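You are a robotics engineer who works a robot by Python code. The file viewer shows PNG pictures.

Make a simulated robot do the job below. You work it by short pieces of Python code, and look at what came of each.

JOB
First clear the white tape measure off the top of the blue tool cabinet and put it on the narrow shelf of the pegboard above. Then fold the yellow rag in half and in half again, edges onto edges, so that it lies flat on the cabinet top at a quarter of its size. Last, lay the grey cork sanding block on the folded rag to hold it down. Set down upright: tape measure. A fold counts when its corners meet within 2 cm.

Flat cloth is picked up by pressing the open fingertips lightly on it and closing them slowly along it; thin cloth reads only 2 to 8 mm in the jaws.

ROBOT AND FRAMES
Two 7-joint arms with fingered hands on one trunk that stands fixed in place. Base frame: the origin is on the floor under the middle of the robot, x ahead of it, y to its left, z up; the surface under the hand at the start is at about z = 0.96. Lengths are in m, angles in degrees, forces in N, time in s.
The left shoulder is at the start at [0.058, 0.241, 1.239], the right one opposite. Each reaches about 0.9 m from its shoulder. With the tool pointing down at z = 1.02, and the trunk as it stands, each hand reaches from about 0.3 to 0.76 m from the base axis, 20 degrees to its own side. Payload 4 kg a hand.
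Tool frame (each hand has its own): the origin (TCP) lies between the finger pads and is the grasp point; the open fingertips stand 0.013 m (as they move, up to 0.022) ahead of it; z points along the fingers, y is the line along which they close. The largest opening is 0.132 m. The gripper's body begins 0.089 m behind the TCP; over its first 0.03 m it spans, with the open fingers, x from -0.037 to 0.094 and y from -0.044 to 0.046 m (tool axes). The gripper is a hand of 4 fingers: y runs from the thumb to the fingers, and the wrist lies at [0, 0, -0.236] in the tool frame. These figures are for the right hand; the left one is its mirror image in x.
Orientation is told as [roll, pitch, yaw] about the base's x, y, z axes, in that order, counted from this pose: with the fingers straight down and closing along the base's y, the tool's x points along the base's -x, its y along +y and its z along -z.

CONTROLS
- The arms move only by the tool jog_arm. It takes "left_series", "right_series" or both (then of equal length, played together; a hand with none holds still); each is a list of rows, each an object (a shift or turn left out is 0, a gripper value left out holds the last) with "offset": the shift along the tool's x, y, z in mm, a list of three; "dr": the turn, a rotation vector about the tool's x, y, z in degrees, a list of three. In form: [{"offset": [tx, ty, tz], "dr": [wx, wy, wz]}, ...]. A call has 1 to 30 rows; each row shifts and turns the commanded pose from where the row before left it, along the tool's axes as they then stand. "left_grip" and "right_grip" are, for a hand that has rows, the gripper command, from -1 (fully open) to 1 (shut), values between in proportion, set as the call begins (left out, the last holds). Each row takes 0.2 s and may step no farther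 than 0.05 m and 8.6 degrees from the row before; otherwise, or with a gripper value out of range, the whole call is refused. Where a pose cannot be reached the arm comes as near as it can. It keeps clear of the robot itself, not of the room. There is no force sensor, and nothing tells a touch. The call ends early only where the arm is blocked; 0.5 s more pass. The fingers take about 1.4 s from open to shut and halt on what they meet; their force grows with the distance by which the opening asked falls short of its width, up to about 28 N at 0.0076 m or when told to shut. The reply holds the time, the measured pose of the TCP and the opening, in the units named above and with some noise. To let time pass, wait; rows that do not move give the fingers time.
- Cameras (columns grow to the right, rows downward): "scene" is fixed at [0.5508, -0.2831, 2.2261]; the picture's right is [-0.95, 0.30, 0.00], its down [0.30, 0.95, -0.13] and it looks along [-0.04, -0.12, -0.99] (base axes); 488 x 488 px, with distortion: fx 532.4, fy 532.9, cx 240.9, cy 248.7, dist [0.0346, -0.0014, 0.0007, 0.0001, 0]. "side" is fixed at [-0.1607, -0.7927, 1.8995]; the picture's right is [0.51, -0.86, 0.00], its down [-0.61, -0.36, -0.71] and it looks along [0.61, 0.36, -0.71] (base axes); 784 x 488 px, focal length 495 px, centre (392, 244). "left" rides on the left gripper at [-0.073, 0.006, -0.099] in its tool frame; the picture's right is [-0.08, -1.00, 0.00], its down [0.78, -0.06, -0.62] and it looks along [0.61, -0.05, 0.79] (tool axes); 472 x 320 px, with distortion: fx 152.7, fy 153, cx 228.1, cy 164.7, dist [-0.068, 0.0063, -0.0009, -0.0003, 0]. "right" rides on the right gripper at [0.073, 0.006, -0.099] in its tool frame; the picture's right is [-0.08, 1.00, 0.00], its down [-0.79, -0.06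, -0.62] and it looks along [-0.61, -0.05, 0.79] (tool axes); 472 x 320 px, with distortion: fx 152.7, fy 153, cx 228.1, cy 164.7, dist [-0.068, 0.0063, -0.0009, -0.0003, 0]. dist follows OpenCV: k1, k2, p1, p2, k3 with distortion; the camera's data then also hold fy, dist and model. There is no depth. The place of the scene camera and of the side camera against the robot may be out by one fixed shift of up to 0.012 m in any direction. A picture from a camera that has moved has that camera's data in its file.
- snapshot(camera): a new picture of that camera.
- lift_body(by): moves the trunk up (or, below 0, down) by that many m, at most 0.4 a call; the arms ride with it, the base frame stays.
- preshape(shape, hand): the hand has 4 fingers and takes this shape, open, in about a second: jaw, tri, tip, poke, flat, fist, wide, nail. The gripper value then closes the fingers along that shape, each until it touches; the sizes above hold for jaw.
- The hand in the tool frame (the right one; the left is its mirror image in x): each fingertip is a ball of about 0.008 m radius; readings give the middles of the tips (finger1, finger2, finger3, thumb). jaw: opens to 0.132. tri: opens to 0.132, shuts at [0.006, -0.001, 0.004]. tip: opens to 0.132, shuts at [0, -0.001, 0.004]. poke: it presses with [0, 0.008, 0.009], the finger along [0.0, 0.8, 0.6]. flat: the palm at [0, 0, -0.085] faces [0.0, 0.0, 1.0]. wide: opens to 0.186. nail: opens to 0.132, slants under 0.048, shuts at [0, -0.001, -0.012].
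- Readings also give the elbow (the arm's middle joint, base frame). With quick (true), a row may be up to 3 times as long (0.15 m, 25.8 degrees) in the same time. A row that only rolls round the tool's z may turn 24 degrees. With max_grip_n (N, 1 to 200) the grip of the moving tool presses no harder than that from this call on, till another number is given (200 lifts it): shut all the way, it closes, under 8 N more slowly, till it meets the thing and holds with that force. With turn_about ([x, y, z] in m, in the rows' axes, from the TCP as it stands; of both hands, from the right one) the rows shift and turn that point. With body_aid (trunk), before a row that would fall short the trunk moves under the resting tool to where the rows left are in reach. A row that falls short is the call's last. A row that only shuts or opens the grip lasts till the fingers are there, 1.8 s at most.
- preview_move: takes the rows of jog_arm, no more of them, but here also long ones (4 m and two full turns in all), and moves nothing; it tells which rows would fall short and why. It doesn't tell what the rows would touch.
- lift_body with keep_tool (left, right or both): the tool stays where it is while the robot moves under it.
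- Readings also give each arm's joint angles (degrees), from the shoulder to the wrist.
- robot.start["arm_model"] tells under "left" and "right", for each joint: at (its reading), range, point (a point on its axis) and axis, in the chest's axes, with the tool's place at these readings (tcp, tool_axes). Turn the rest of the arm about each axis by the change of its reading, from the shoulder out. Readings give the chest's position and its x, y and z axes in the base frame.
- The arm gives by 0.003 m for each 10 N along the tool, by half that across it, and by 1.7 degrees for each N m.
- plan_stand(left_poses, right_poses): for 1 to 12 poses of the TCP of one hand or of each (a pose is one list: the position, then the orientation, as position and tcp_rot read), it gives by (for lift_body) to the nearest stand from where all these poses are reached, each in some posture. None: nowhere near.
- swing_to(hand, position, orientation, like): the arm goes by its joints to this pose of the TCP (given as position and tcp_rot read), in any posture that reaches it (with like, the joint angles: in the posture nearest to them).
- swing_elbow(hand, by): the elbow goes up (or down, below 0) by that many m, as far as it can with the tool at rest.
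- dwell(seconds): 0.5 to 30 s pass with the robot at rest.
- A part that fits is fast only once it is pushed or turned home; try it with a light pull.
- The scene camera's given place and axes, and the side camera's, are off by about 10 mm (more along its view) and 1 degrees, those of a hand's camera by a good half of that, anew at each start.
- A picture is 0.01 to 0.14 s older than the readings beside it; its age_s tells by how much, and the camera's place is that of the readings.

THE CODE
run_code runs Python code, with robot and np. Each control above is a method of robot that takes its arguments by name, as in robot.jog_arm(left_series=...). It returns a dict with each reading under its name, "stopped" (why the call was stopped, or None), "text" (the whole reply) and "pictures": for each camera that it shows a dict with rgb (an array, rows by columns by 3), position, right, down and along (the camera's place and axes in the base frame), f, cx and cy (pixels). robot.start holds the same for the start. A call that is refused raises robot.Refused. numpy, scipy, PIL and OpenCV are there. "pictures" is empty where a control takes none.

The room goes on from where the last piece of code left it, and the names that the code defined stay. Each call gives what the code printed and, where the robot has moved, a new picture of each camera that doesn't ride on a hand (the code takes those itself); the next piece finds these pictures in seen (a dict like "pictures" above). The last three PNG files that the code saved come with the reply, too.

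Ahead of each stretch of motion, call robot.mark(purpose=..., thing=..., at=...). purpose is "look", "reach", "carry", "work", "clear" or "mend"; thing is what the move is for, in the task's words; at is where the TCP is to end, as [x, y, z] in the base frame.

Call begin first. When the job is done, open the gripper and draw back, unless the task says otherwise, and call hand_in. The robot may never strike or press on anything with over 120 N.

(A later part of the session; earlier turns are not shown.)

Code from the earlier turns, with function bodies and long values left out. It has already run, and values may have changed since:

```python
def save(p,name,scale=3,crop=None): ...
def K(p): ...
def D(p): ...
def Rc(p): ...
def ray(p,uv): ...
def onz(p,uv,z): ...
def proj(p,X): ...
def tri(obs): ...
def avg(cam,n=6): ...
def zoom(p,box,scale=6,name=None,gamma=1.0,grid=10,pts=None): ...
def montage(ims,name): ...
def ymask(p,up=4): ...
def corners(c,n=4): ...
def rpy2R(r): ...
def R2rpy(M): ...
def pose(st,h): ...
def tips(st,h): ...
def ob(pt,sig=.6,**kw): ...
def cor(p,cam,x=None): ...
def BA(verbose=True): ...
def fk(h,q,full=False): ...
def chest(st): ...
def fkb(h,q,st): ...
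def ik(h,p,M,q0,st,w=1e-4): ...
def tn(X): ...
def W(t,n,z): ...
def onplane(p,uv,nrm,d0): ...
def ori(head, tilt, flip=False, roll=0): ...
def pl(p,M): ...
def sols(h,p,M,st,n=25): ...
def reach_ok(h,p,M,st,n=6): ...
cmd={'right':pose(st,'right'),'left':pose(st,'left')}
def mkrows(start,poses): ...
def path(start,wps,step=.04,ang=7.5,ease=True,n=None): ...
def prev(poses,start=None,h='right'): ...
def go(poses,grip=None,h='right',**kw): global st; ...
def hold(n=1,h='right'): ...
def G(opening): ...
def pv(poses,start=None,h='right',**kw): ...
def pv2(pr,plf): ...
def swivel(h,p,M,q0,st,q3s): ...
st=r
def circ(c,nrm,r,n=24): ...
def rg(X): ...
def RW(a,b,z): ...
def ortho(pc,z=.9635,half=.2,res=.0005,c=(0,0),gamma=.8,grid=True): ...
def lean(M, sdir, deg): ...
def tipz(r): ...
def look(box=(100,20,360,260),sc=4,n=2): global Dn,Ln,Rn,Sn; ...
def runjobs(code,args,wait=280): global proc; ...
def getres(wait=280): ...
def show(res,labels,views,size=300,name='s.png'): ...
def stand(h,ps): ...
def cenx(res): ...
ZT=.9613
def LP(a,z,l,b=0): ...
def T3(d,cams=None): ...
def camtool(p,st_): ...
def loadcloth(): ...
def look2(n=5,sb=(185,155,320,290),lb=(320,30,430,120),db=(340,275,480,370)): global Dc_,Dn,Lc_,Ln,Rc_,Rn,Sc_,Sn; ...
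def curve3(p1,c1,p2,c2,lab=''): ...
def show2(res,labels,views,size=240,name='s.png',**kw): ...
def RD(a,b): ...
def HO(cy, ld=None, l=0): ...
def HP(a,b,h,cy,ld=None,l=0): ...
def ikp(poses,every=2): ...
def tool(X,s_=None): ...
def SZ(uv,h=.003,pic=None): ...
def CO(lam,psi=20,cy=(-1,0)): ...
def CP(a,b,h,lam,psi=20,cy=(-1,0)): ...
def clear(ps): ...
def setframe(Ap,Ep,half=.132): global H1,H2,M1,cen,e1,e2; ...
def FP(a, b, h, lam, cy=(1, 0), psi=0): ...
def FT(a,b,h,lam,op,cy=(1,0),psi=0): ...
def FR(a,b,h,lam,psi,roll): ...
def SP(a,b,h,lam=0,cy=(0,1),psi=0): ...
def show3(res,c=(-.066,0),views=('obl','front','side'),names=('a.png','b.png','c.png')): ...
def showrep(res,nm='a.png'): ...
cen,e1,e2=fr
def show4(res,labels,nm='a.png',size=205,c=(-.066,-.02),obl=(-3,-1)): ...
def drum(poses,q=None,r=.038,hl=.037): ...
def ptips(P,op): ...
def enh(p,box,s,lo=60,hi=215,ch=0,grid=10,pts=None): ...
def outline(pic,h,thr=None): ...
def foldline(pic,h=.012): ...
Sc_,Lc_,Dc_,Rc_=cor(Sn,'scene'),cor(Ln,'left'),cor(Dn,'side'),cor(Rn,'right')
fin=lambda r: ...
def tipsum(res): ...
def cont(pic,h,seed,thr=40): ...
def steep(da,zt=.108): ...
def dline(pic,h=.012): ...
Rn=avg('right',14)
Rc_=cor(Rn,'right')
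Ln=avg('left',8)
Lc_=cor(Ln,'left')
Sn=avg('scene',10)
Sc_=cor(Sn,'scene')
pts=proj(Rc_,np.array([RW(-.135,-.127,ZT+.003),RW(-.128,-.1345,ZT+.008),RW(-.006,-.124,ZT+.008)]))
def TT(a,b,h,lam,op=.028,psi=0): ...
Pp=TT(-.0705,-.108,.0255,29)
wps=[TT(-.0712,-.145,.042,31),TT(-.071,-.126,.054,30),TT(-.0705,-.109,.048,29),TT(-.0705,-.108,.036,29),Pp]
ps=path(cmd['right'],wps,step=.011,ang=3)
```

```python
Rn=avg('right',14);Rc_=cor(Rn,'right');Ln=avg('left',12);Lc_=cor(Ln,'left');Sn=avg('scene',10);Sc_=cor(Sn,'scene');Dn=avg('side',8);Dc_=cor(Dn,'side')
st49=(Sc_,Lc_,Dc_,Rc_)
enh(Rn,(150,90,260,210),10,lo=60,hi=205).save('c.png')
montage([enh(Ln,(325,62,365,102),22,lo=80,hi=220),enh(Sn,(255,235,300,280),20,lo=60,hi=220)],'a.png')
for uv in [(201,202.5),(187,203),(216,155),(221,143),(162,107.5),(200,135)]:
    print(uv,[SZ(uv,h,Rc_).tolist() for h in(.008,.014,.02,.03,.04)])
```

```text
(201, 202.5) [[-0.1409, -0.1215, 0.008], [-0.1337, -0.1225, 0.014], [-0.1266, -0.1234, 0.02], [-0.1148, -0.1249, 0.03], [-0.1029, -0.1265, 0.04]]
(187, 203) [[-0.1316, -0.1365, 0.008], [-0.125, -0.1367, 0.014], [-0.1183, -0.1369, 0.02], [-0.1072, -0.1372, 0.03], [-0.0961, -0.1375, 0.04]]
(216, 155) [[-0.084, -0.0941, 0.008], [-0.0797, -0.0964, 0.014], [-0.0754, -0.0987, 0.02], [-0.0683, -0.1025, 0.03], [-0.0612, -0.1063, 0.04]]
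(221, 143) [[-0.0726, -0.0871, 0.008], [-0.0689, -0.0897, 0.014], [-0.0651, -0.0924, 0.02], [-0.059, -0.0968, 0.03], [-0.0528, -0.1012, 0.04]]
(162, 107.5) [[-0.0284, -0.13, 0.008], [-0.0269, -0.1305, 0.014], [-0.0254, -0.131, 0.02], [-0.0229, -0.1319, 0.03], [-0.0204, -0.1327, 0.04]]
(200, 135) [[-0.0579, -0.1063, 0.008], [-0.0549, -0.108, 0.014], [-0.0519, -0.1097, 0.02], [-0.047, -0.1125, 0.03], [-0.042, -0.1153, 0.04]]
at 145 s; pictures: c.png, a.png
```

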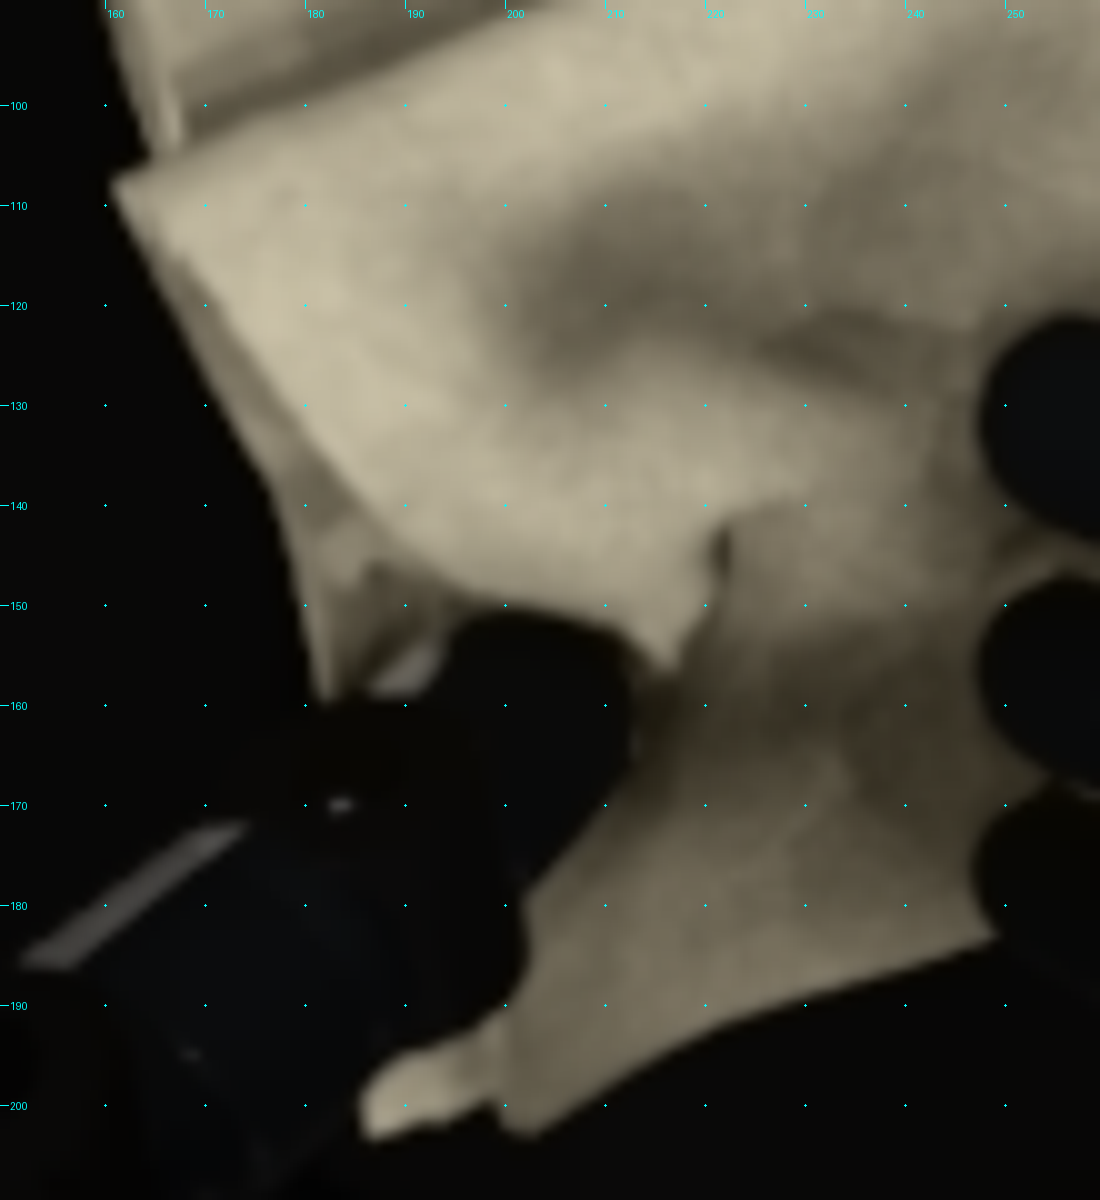

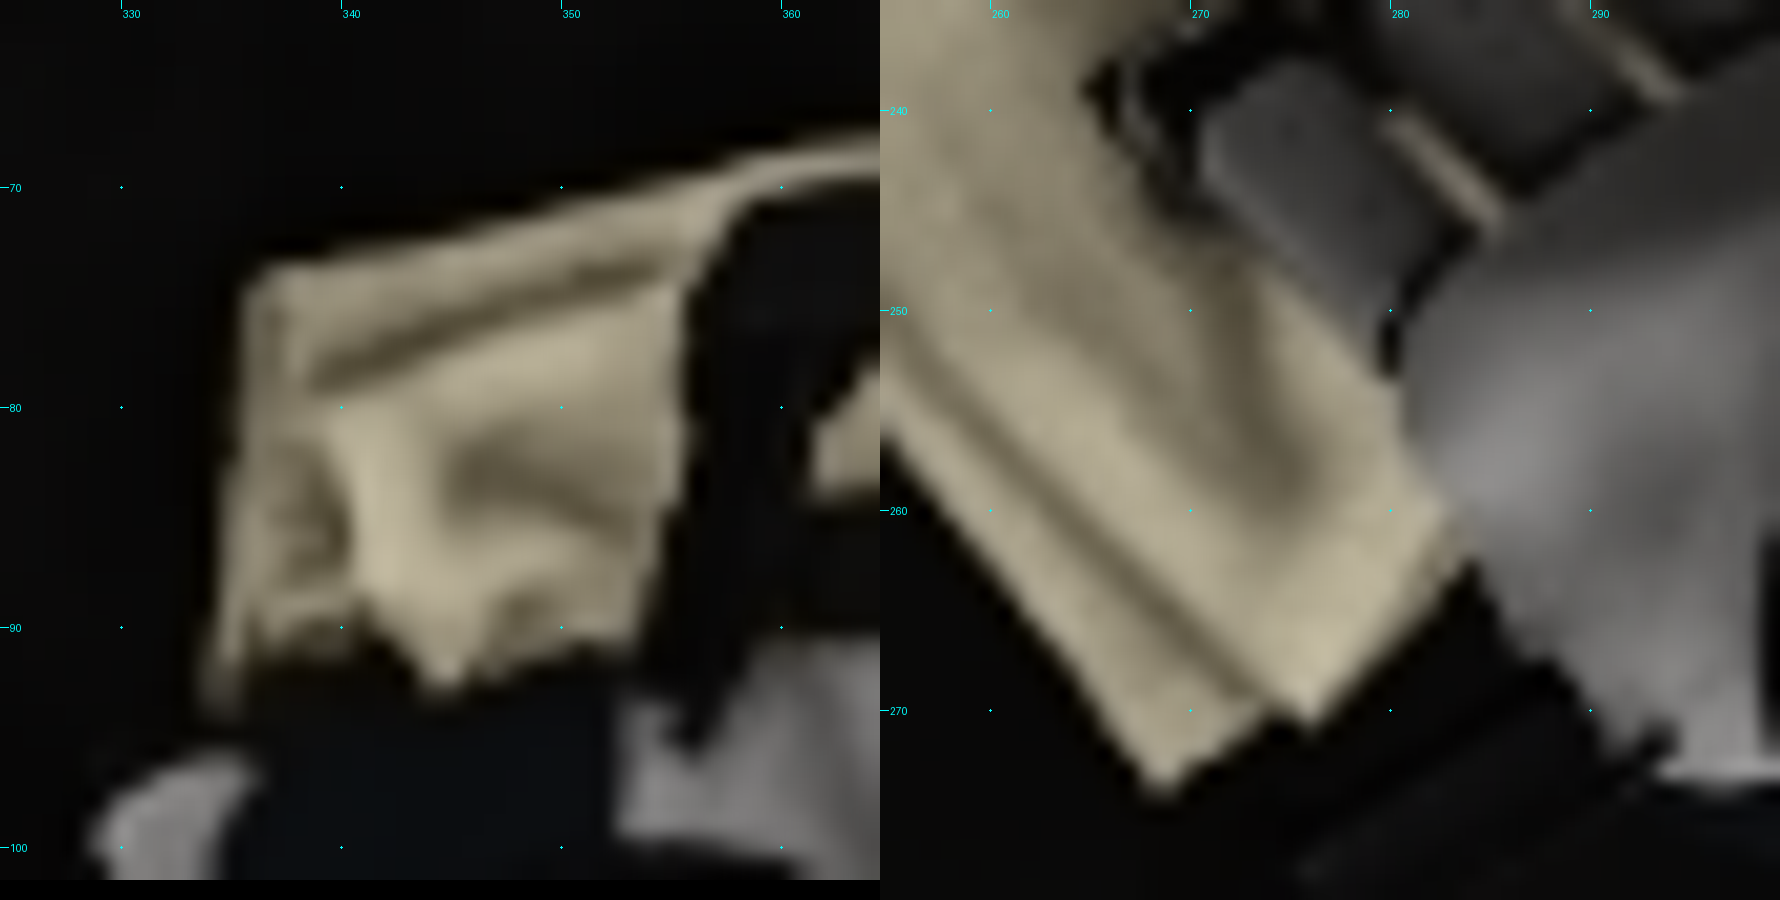

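```python
Pu=TT(-.072,-.125,.066,24)
robot.mark(purpose='clear',thing='yellow rag',at=[float(x) for x in Pu[0]])
ps=path(cmd['right'],[TT(-.072,-.114,.036,28),Pu],step=.014,ang=3)
print(len(ps),pv(ps))
r=go(ps)
print((np.array(tipz(st))-[0,0,ZT]).round(4))
look2(sb=(215,175,335,295),lb=(315,50,405,135),db=(330,265,450,375))
Rn=avg('right',12);Rc_=cor(Rn,'right')
enh(Rn,(160,70,300,200),9,lo=50,hi=205).save('c.png')
print(foldline(Sc_))
```

```text
6 every row is in reach
t 146.5 stopped None pos [ 0.3865 -0.4056  1.0421] err mm [-1.   1.1  1.8] rot err [-0.2  0.   0.2] open 0.0277 q [112.5, 76.1, 71.0, 135.3, -104.3, -102.9, 128.5] elbow [0.1683, -0.5676, 1.2684] chest [0.037, 0.0002, 1.2382]
[[-0.0503 -0.0844  0.0848]
 [-0.0723 -0.0844  0.0856]
 [-0.0954 -0.0848  0.0849]
 [-0.0724 -0.1276  0.0675]]
[(-0.135, 0.0054), (-0.12, 0.005), (-0.1, 0.0055), (-0.08, 0.0056), (-0.06, 0.0051), (-0.04, 0.0048), (-0.02, 0.0032), (-0.01, 0.0027)]
at 146 s; pictures: scene, side, a.png, b.png, c.png
```

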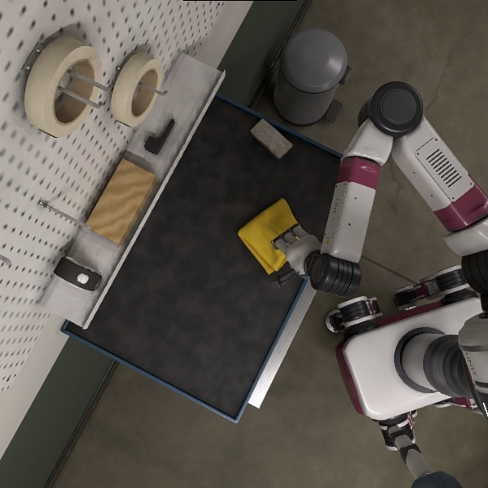

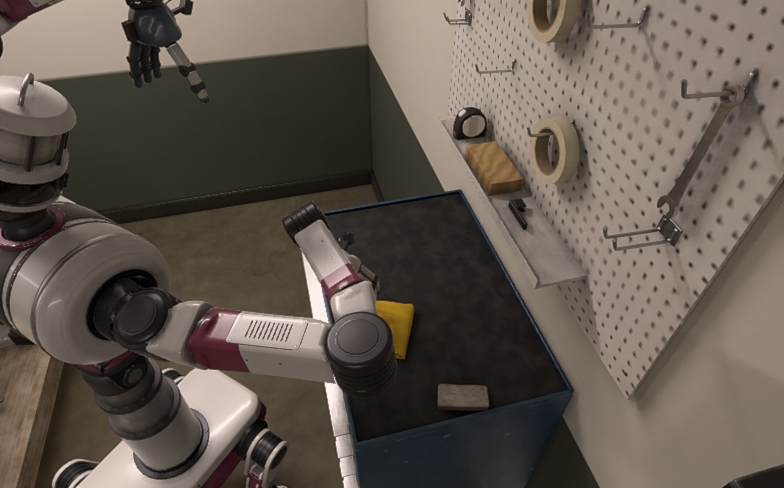

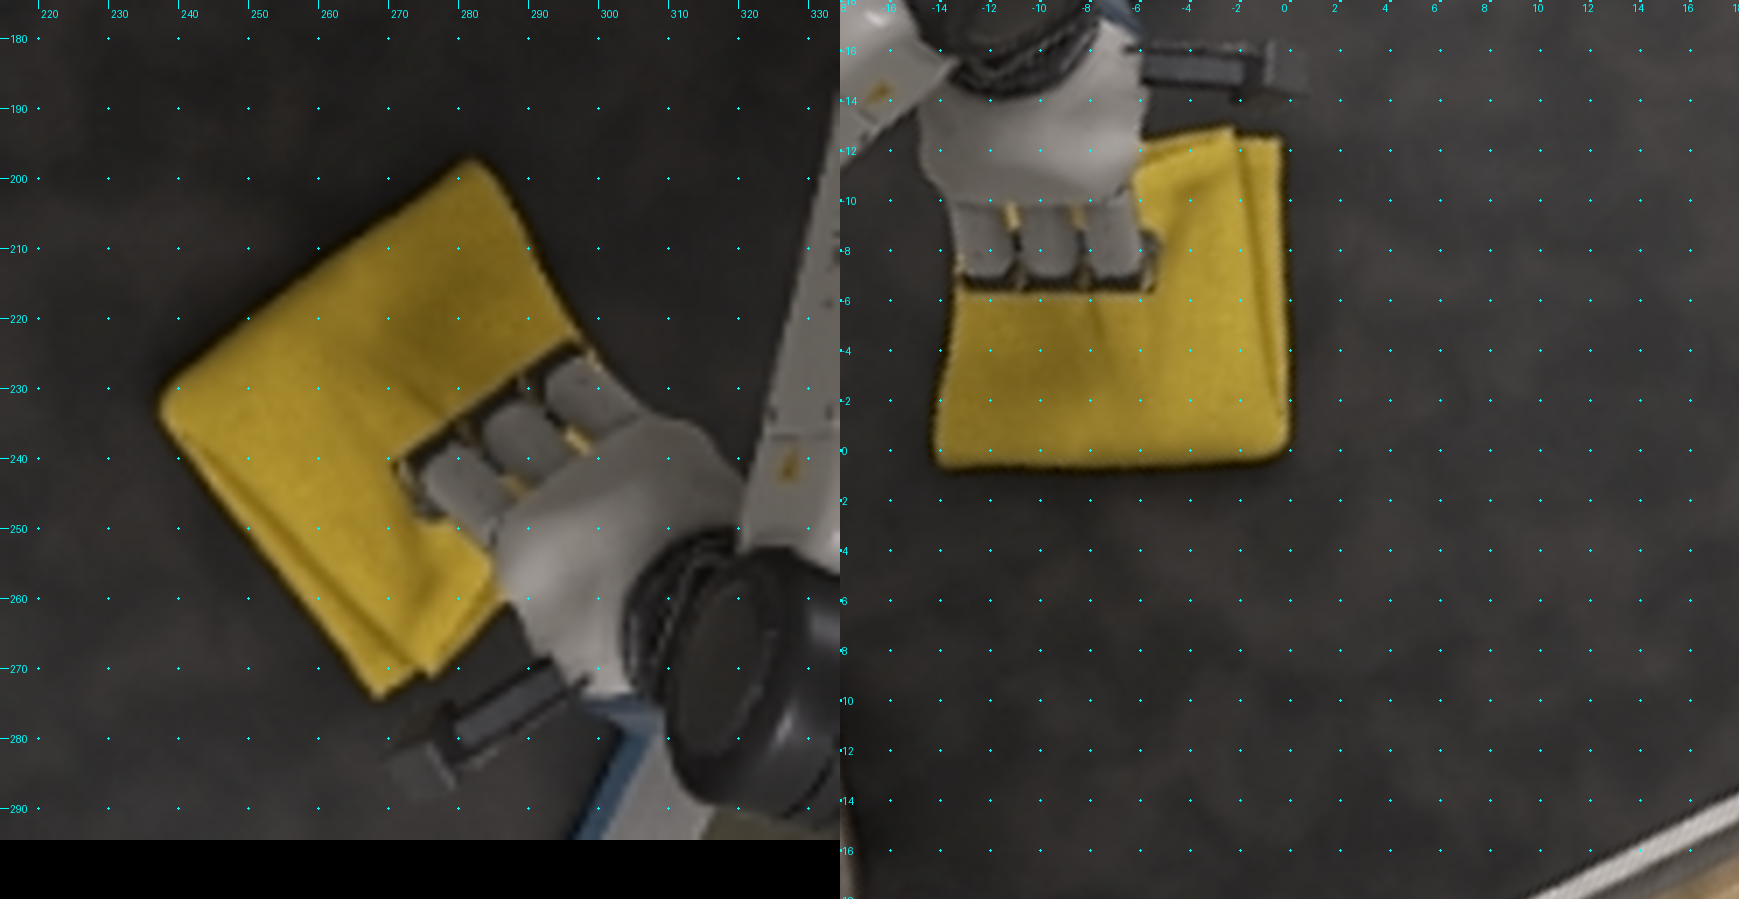

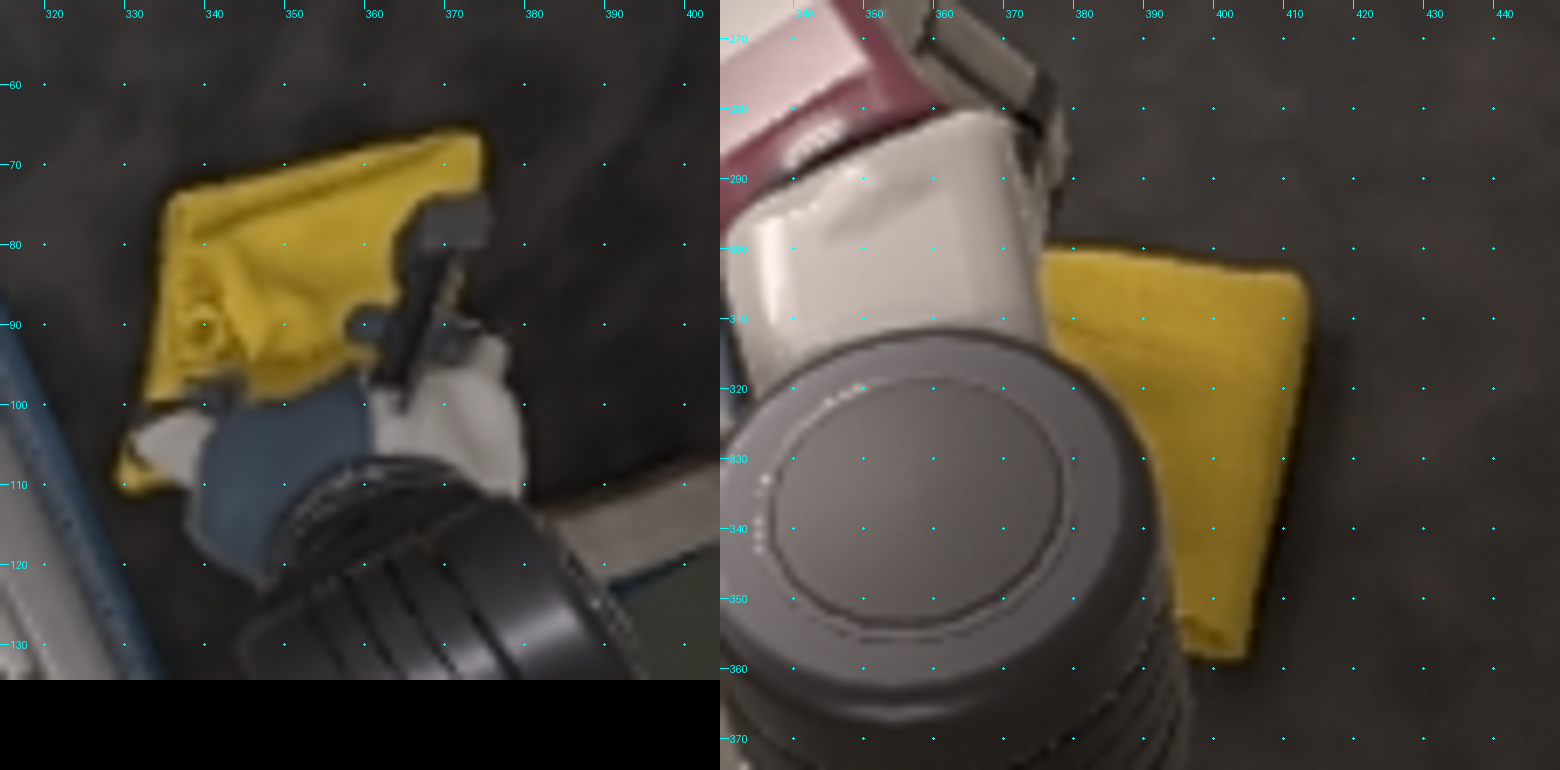

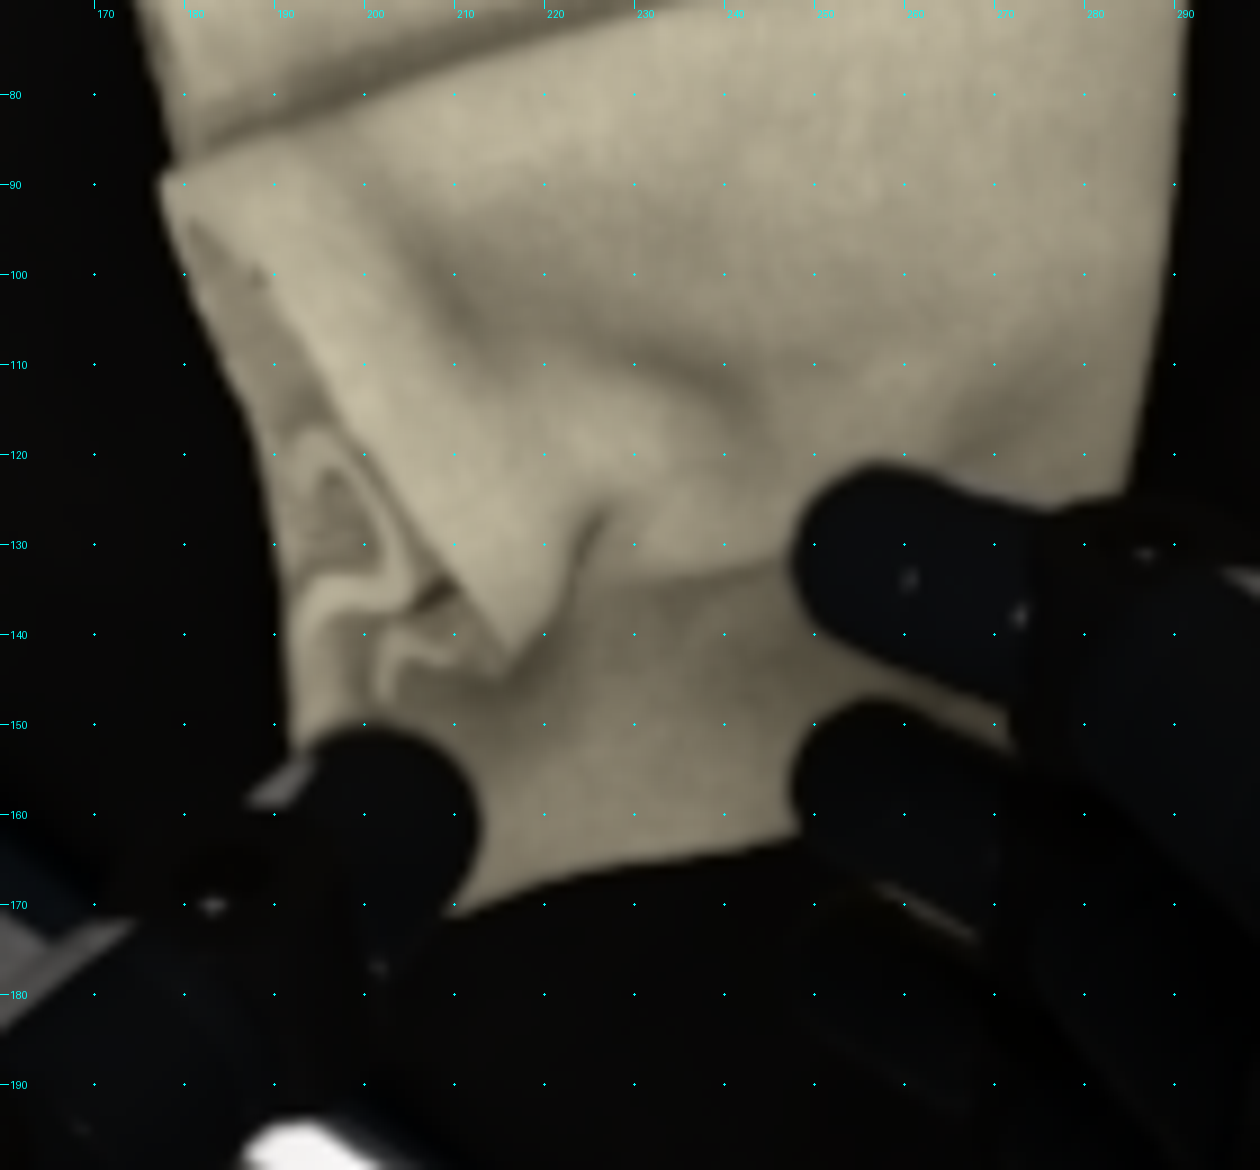

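```python
for cy in[(1,0),(-1,0)]:
    Ph=FP(-.066,-.105,.066,0,cy)
    ps=path(cmd['right'],[Ph],step=.03,ang=8)
    print(cy,len(ps),pv(ps))
    print(pv([FP(-.066,-.105,.026,0,cy)],start=cmd['right']))
print(ori(-61,0)[:,1] if not isinstance(ori(-61,0),tuple) else ori(-61,0), e1)
print([ (j['range']) for j in robot.start['arm_model']['right']['joints']] if 'joints' in robot.start['arm_model']['right'] else robot.start['arm_model']['right'].keys())
o=T3({'crestOuter':(None,(347,95),None,(216.5,142)),'innerTop':(None,(342,91),None,(204,135)),'innerL':(None,(339,88.5),None,(194.5,118.5)),'F2':((276,270),(339.5,80),None,(178,89))},(Sc_,Lc_,Dc_,Rc_))
Ln=avg('left',12);Lc_=cor(Ln,'left');enh(Ln,(325,68,365,108),22,lo=80,hi=220).save('b.png')
```

```text
(1, 0) 14 every row is in reach
every row is in reach
(-1, 0) 14 every row is in reach
every row is in reach
[ 0.87461971  0.48480962 -0.        ] [ 0.95132694  0.30818347 -0.        ]
dict_keys(['at', 'range', 'point', 'axis', 'slides', 'tcp', 'tool_axes'])
crestOuter [-0.0635 -0.1135  0.0633] [[-0.1, -0.2], [0.6, 0.7]]
innerTop [-0.0559 -0.122   0.0506] [[0.5, 1.0], [-2.6, -3.9]]
innerL [-0.0505 -0.1218  0.0285] [[0.1, 0.4], [-0.5, -1.5]]
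F2 [-0.0219 -0.1286  0.0331] [[0.3, 0.6], [-0.3, 0.7], [2.3, -2.9]]
at 146 s; pictures: scene, side, b.png
```

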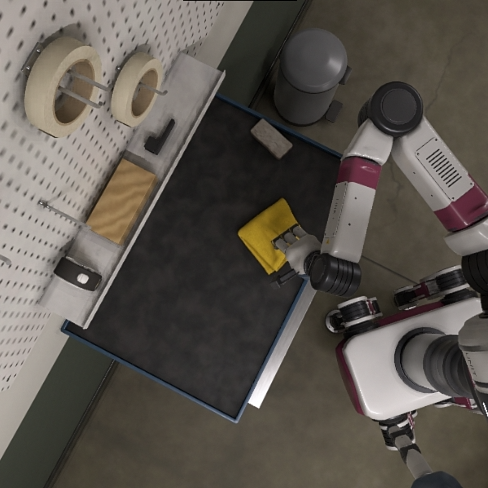

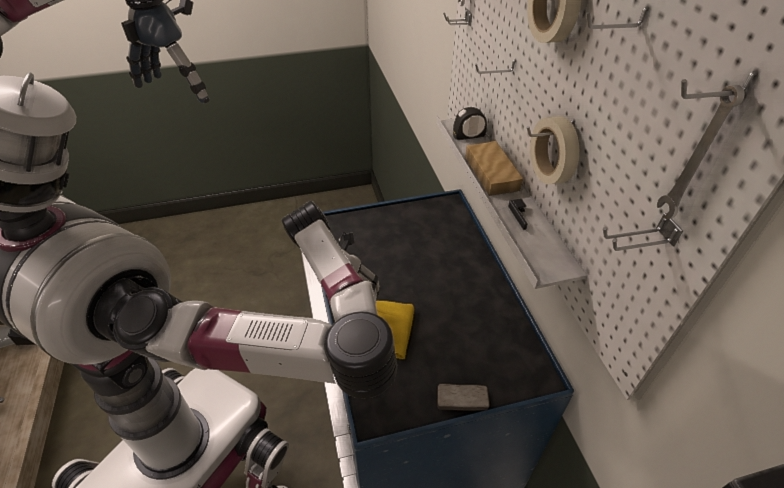

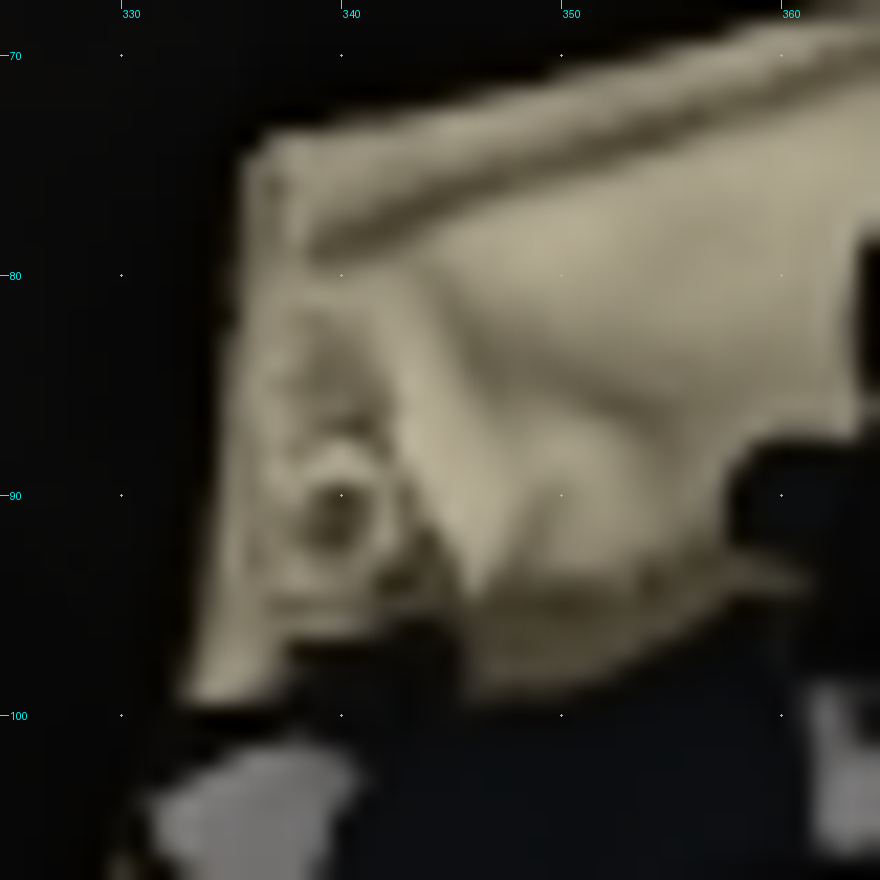

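```python
Ph=FP(-.066,-.103,.074,0,(1,0))
Pd=FP(-.066,-.103,.026,0,(1,0))
robot.mark(purpose='mend',thing='yellow rag: spread out the ruck in the upper flap',at=[float(x) for x in Pd[0]])
ps=path(cmd['right'],[Ph],step=.03,ang=8.2)
print(len(ps),np.min([ptips(p,.04)[:,2].min() for p in ps]))
r=go(ps,grip=G(.046))
print((np.array(tipz(st))-[0,0,ZT]).round(4))
look2(sb=(215,175,335,295),lb=(315,50,405,135),db=(330,265,450,375))
Rn=avg('right',12);Rc_=cor(Rn,'right')
enh(Rn,(150,80,320,220),8,lo=50,hi=205).save('c.png')
```

```text
14 0.0641
t 149.8 stopped None pos [ 0.3944 -0.4067  1.0351] err mm [ 0.4  0.6 -0.2] rot err [-0.2  0.  -0.3] open 0.0454 q [116.9, 83.0, 69.0, 121.6, -85.4, -92.0, 20.4] elbow [0.1256, -0.5787, 1.2567] chest [0.037, 0.0002, 1.2383]
[[-0.0342 -0.1262  0.0694]
 [-0.0347 -0.1025  0.0671]
 [-0.0339 -0.0804  0.0683]
 [-0.098  -0.1039  0.0698]]
at 150 s; pictures: scene, side, a.png, b.png, c.png
```

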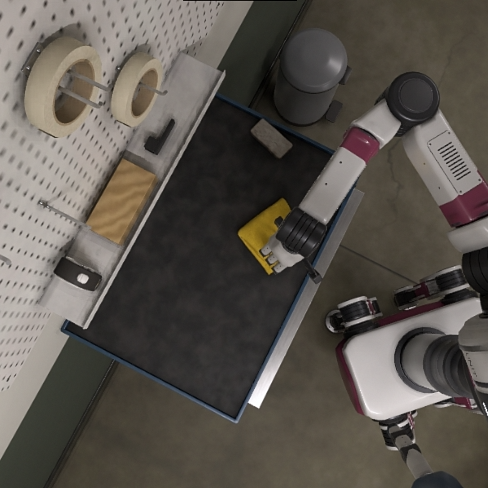

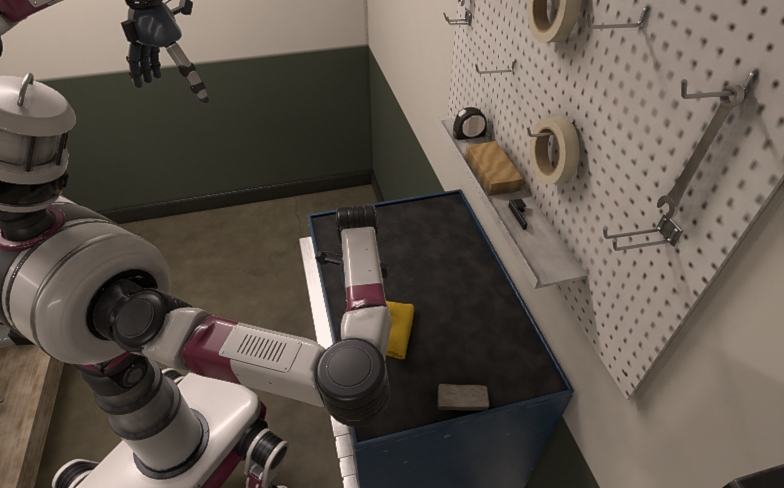

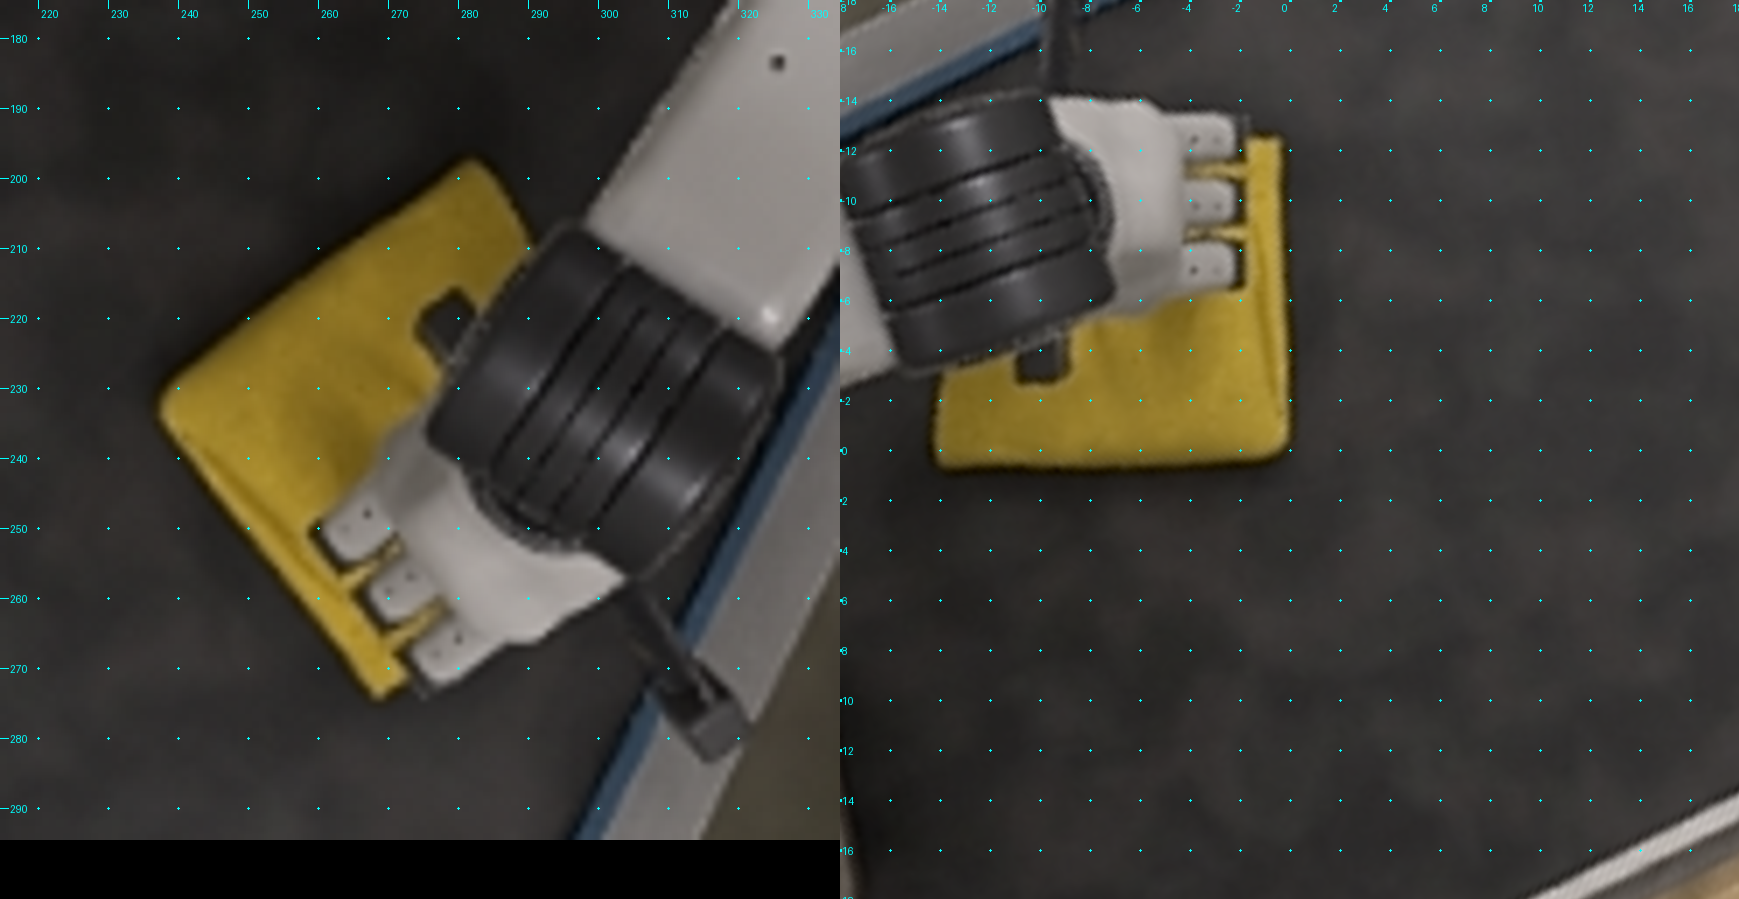

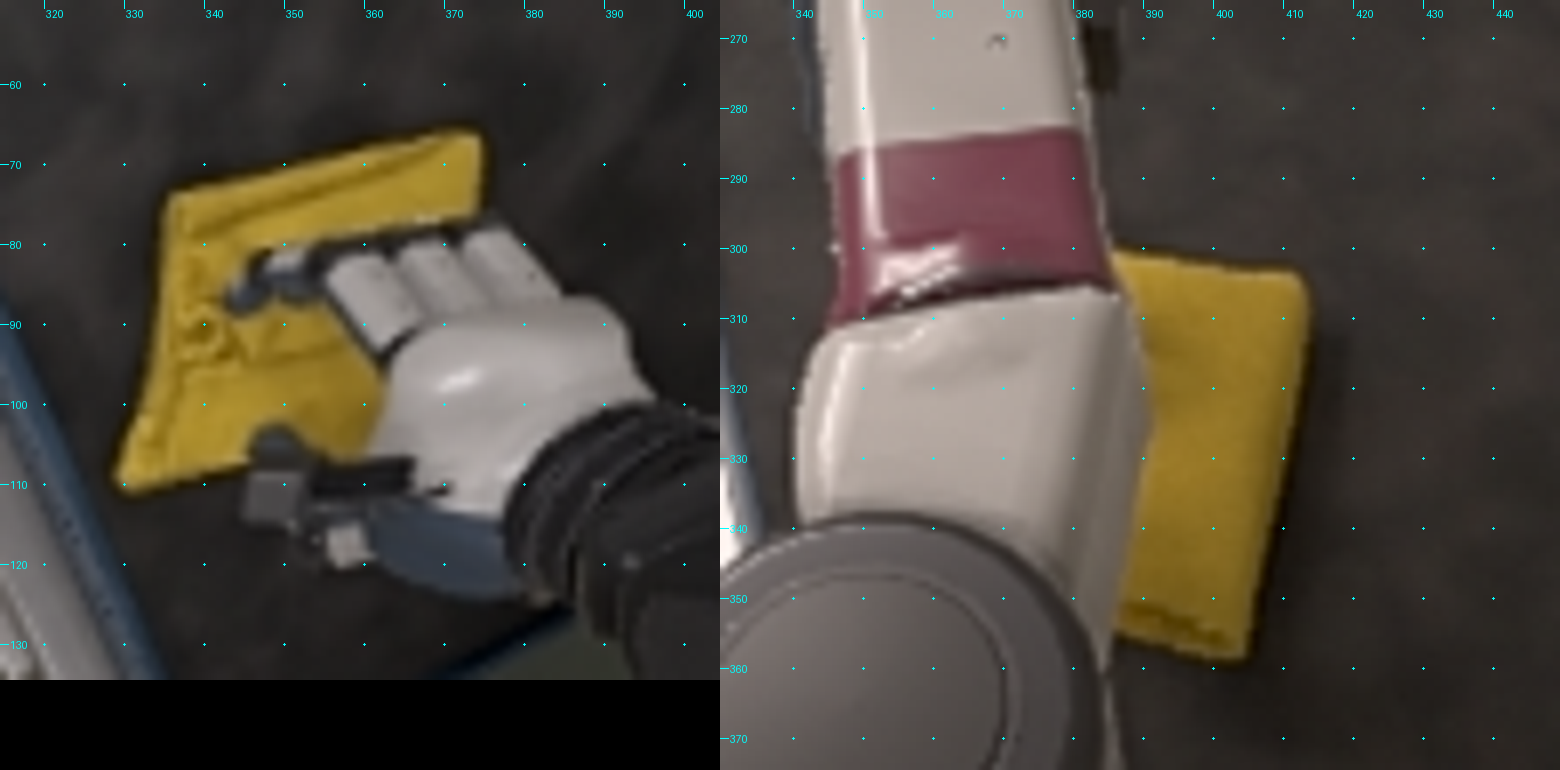

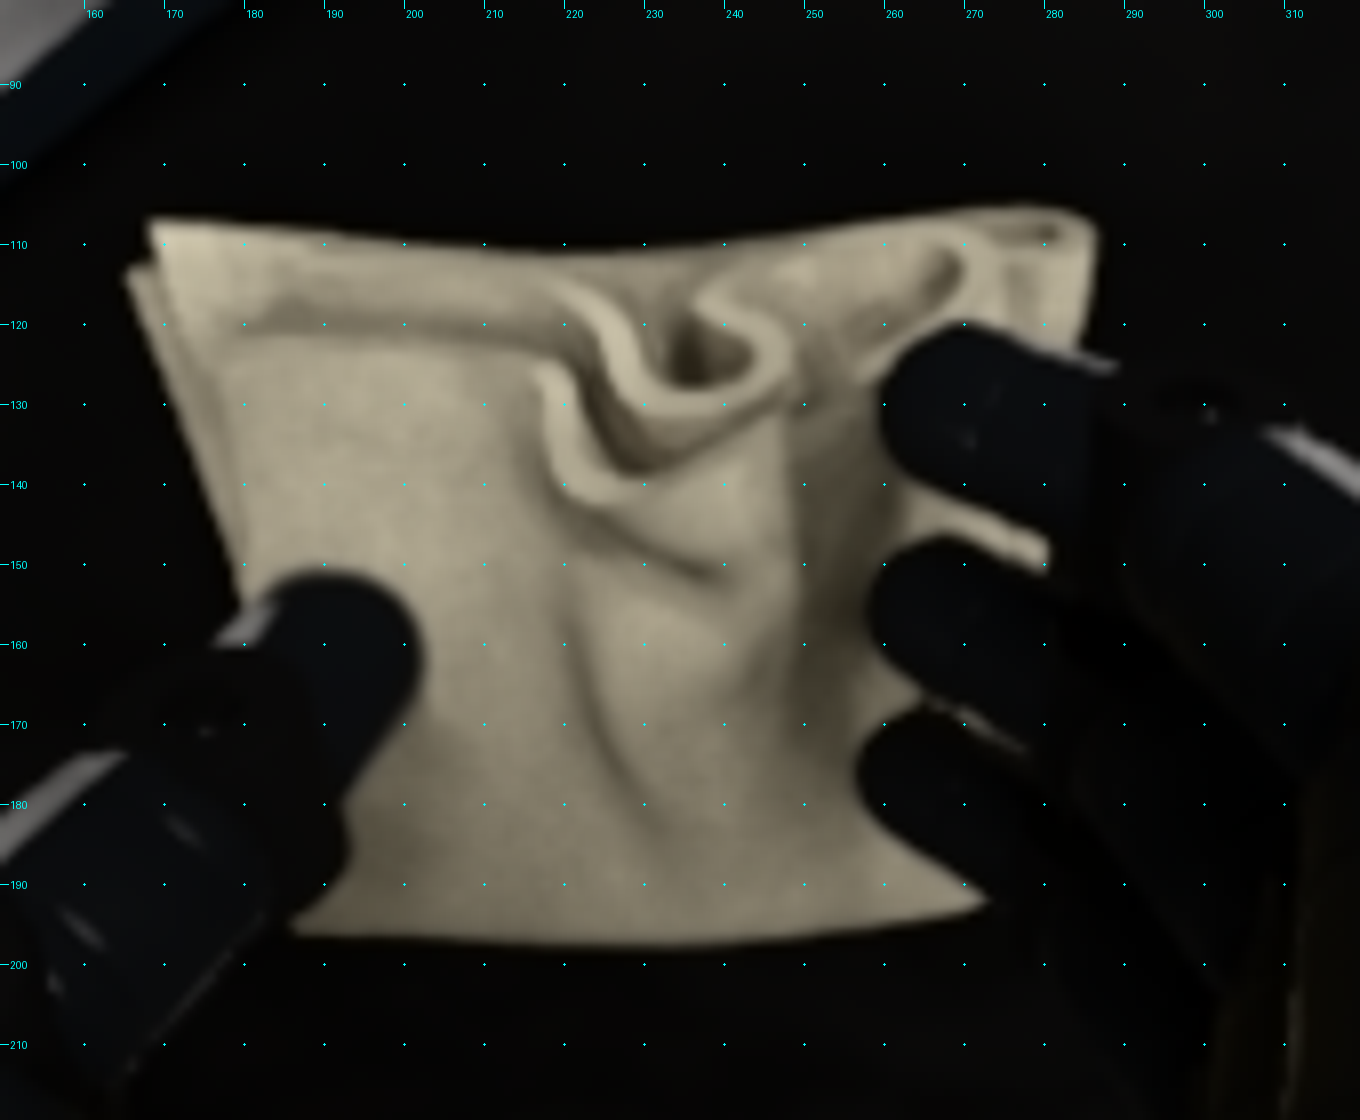

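```python
st50=(Sc_,Lc_,Dc_,Rc_)
def atb(uv,b,pic=None):
    pic=pic or Rc_;p0=SZ(uv,0,pic);p1=SZ(uv,.05,pic);t=(b-p0[1])/(p1[1]-p0[1]);return (p0+t*(p1-p0)).round(4)
for n,uv,h in [('A',(165.5,113.5),.003),('B',(168.5,107.5),.009),('C',(184,112.5),.011),('E',(177,123),.016),('F1',(286,108),.008),('F2',(274,112),.02)]: print(n,SZ(uv,h,Rc_))
inn=[(184,113.5),(200,114),(218,115.5),(225,120),(228,127),(233,130.5),(241,129.5),(246.5,124),(243,119.5),(237.5,117),(241,113.5),(250,111.5),(262,109.5),(270,109.5),(272.5,114)]
out_=[(177,122),(200,122),(217,124.5),(220,130),(221,138),(226,141),(235,137),(247,130.5),(258,126),(268,120),(272.5,114)]
for nm,L,b in(('inner',inn,-.126),('outer',out_,-.118)):
    X=np.array([atb(u,b) for u in L]);print(nm,X[:,[0,2]].tolist(),np.linalg.norm(np.diff(X,axis=0),axis=1).sum())
o=T3({'crestO':(None,(346,95.5),None,(222,141.5)),'C':(None,(334.5,104.5),None,(184,113)),'E':(None,(336,108),None,(177,123))},st50)
Ln=avg('left',12);Lc_=cor(Ln,'left');enh(Ln,(322,68,362,114),20,lo=80,hi=220).save('b.png')
```

```text
A [-0.1394 -0.1246  0.003 ]
B [-0.1314 -0.1326  0.009 ]
C [-0.1155 -0.1264  0.011 ]
E [-0.1243 -0.1173  0.016 ]
F1 [-0.0059 -0.1221  0.008 ]
F2 [-0.0219 -0.1228  0.02  ]
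inner [[-0.1151, 0.013], [-0.097, 0.019], [-0.0781, 0.0275], [-0.0711, 0.0402], [-0.0684, 0.0556], [-0.0645, 0.0627], [-0.0582, 0.062], [-0.0529, 0.0523], [-0.055, 0.0421], [-0.0595, 0.0352], [-0.0558, 0.0267], [-0.0466, 0.023], [-0.0341, 0.0195], [-0.0264, 0.021], [-0.0269, 0.0336]] 0.16669474409749785
outer [[-0.1245, 0.0148], [-0.0982, 0.0204], [-0.0798, 0.03], [-0.0763, 0.0432], [-0.0749, 0.0586], [-0.0706, 0.0643], [-0.0632, 0.0587], [-0.0521, 0.048], [-0.0412, 0.0402], [-0.0293, 0.0278], [-0.0212, 0.0124]] 0.15659063711113128
crestO [-0.0757 -0.0999  0.0362] [[-0.7, 0.2], [0.8, 1.8]]
C [-0.1063 -0.131   0.0297] [[-0.4, 1.0], [3.7, 0.7]]
E [-0.118  -0.1228  0.0302] [[-0.1, 0.3], [0.9, 0.0]]
at 150 s; pictures: b.png
```

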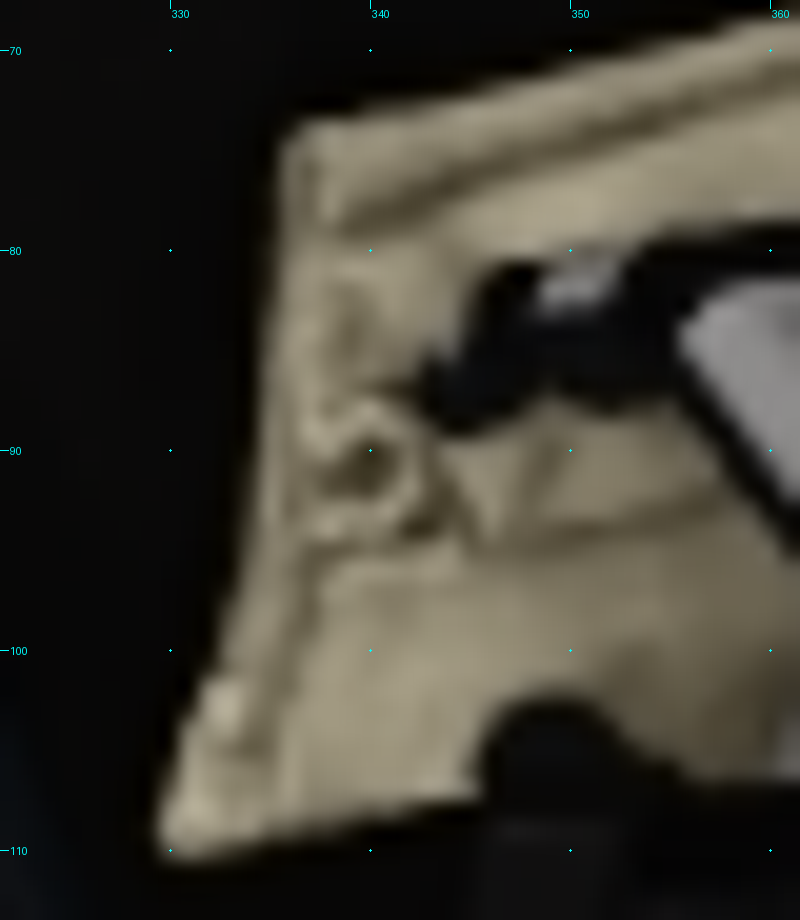

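```python
Pd=FP(-.066,-.102,.0262,2,(1,0))
ps=path(cmd['right'],[FP(-.066,-.102,.036,2,(1,0)),Pd],step=.014,ang=3)
r=go(ps)
print((np.array(tipz(st))-[0,0,ZT]).round(4))
def lk(n=8):
    global Rn,Rc_,Sn,Sc_
    avg('right',1);Rn=avg('right',n);Rc_=cor(Rn,'right');Sn=avg('scene',5);Sc_=cor(Sn,'scene')
    enh(Rn,(120,90,340,220),7,lo=40,hi=205).save('c.png');ortho(Sc_,z=.972,half=.11,res=.00025,c=(-.07,-.06)).save('a.png')
lk()
```

```text
t 151.5 stopped None pos [ 0.3933 -0.4068  0.9893] err mm [-1.   1.4  1.8] rot err [-0.1 -0.  -0.1] open 0.0455 q [113.2, 84.5, 64.8, 123.0, -91.2, -83.8, 20.3] elbow [0.1194, -0.5804, 1.2475] chest [0.0368, 0.0003, 1.2383]
[[-0.0352 -0.1266  0.0247]
 [-0.0353 -0.1035  0.0234]
 [-0.0347 -0.0808  0.0236]
 [-0.0989 -0.1041  0.0228]]
at 151 s; pictures: scene, side, c.png, a.png
```

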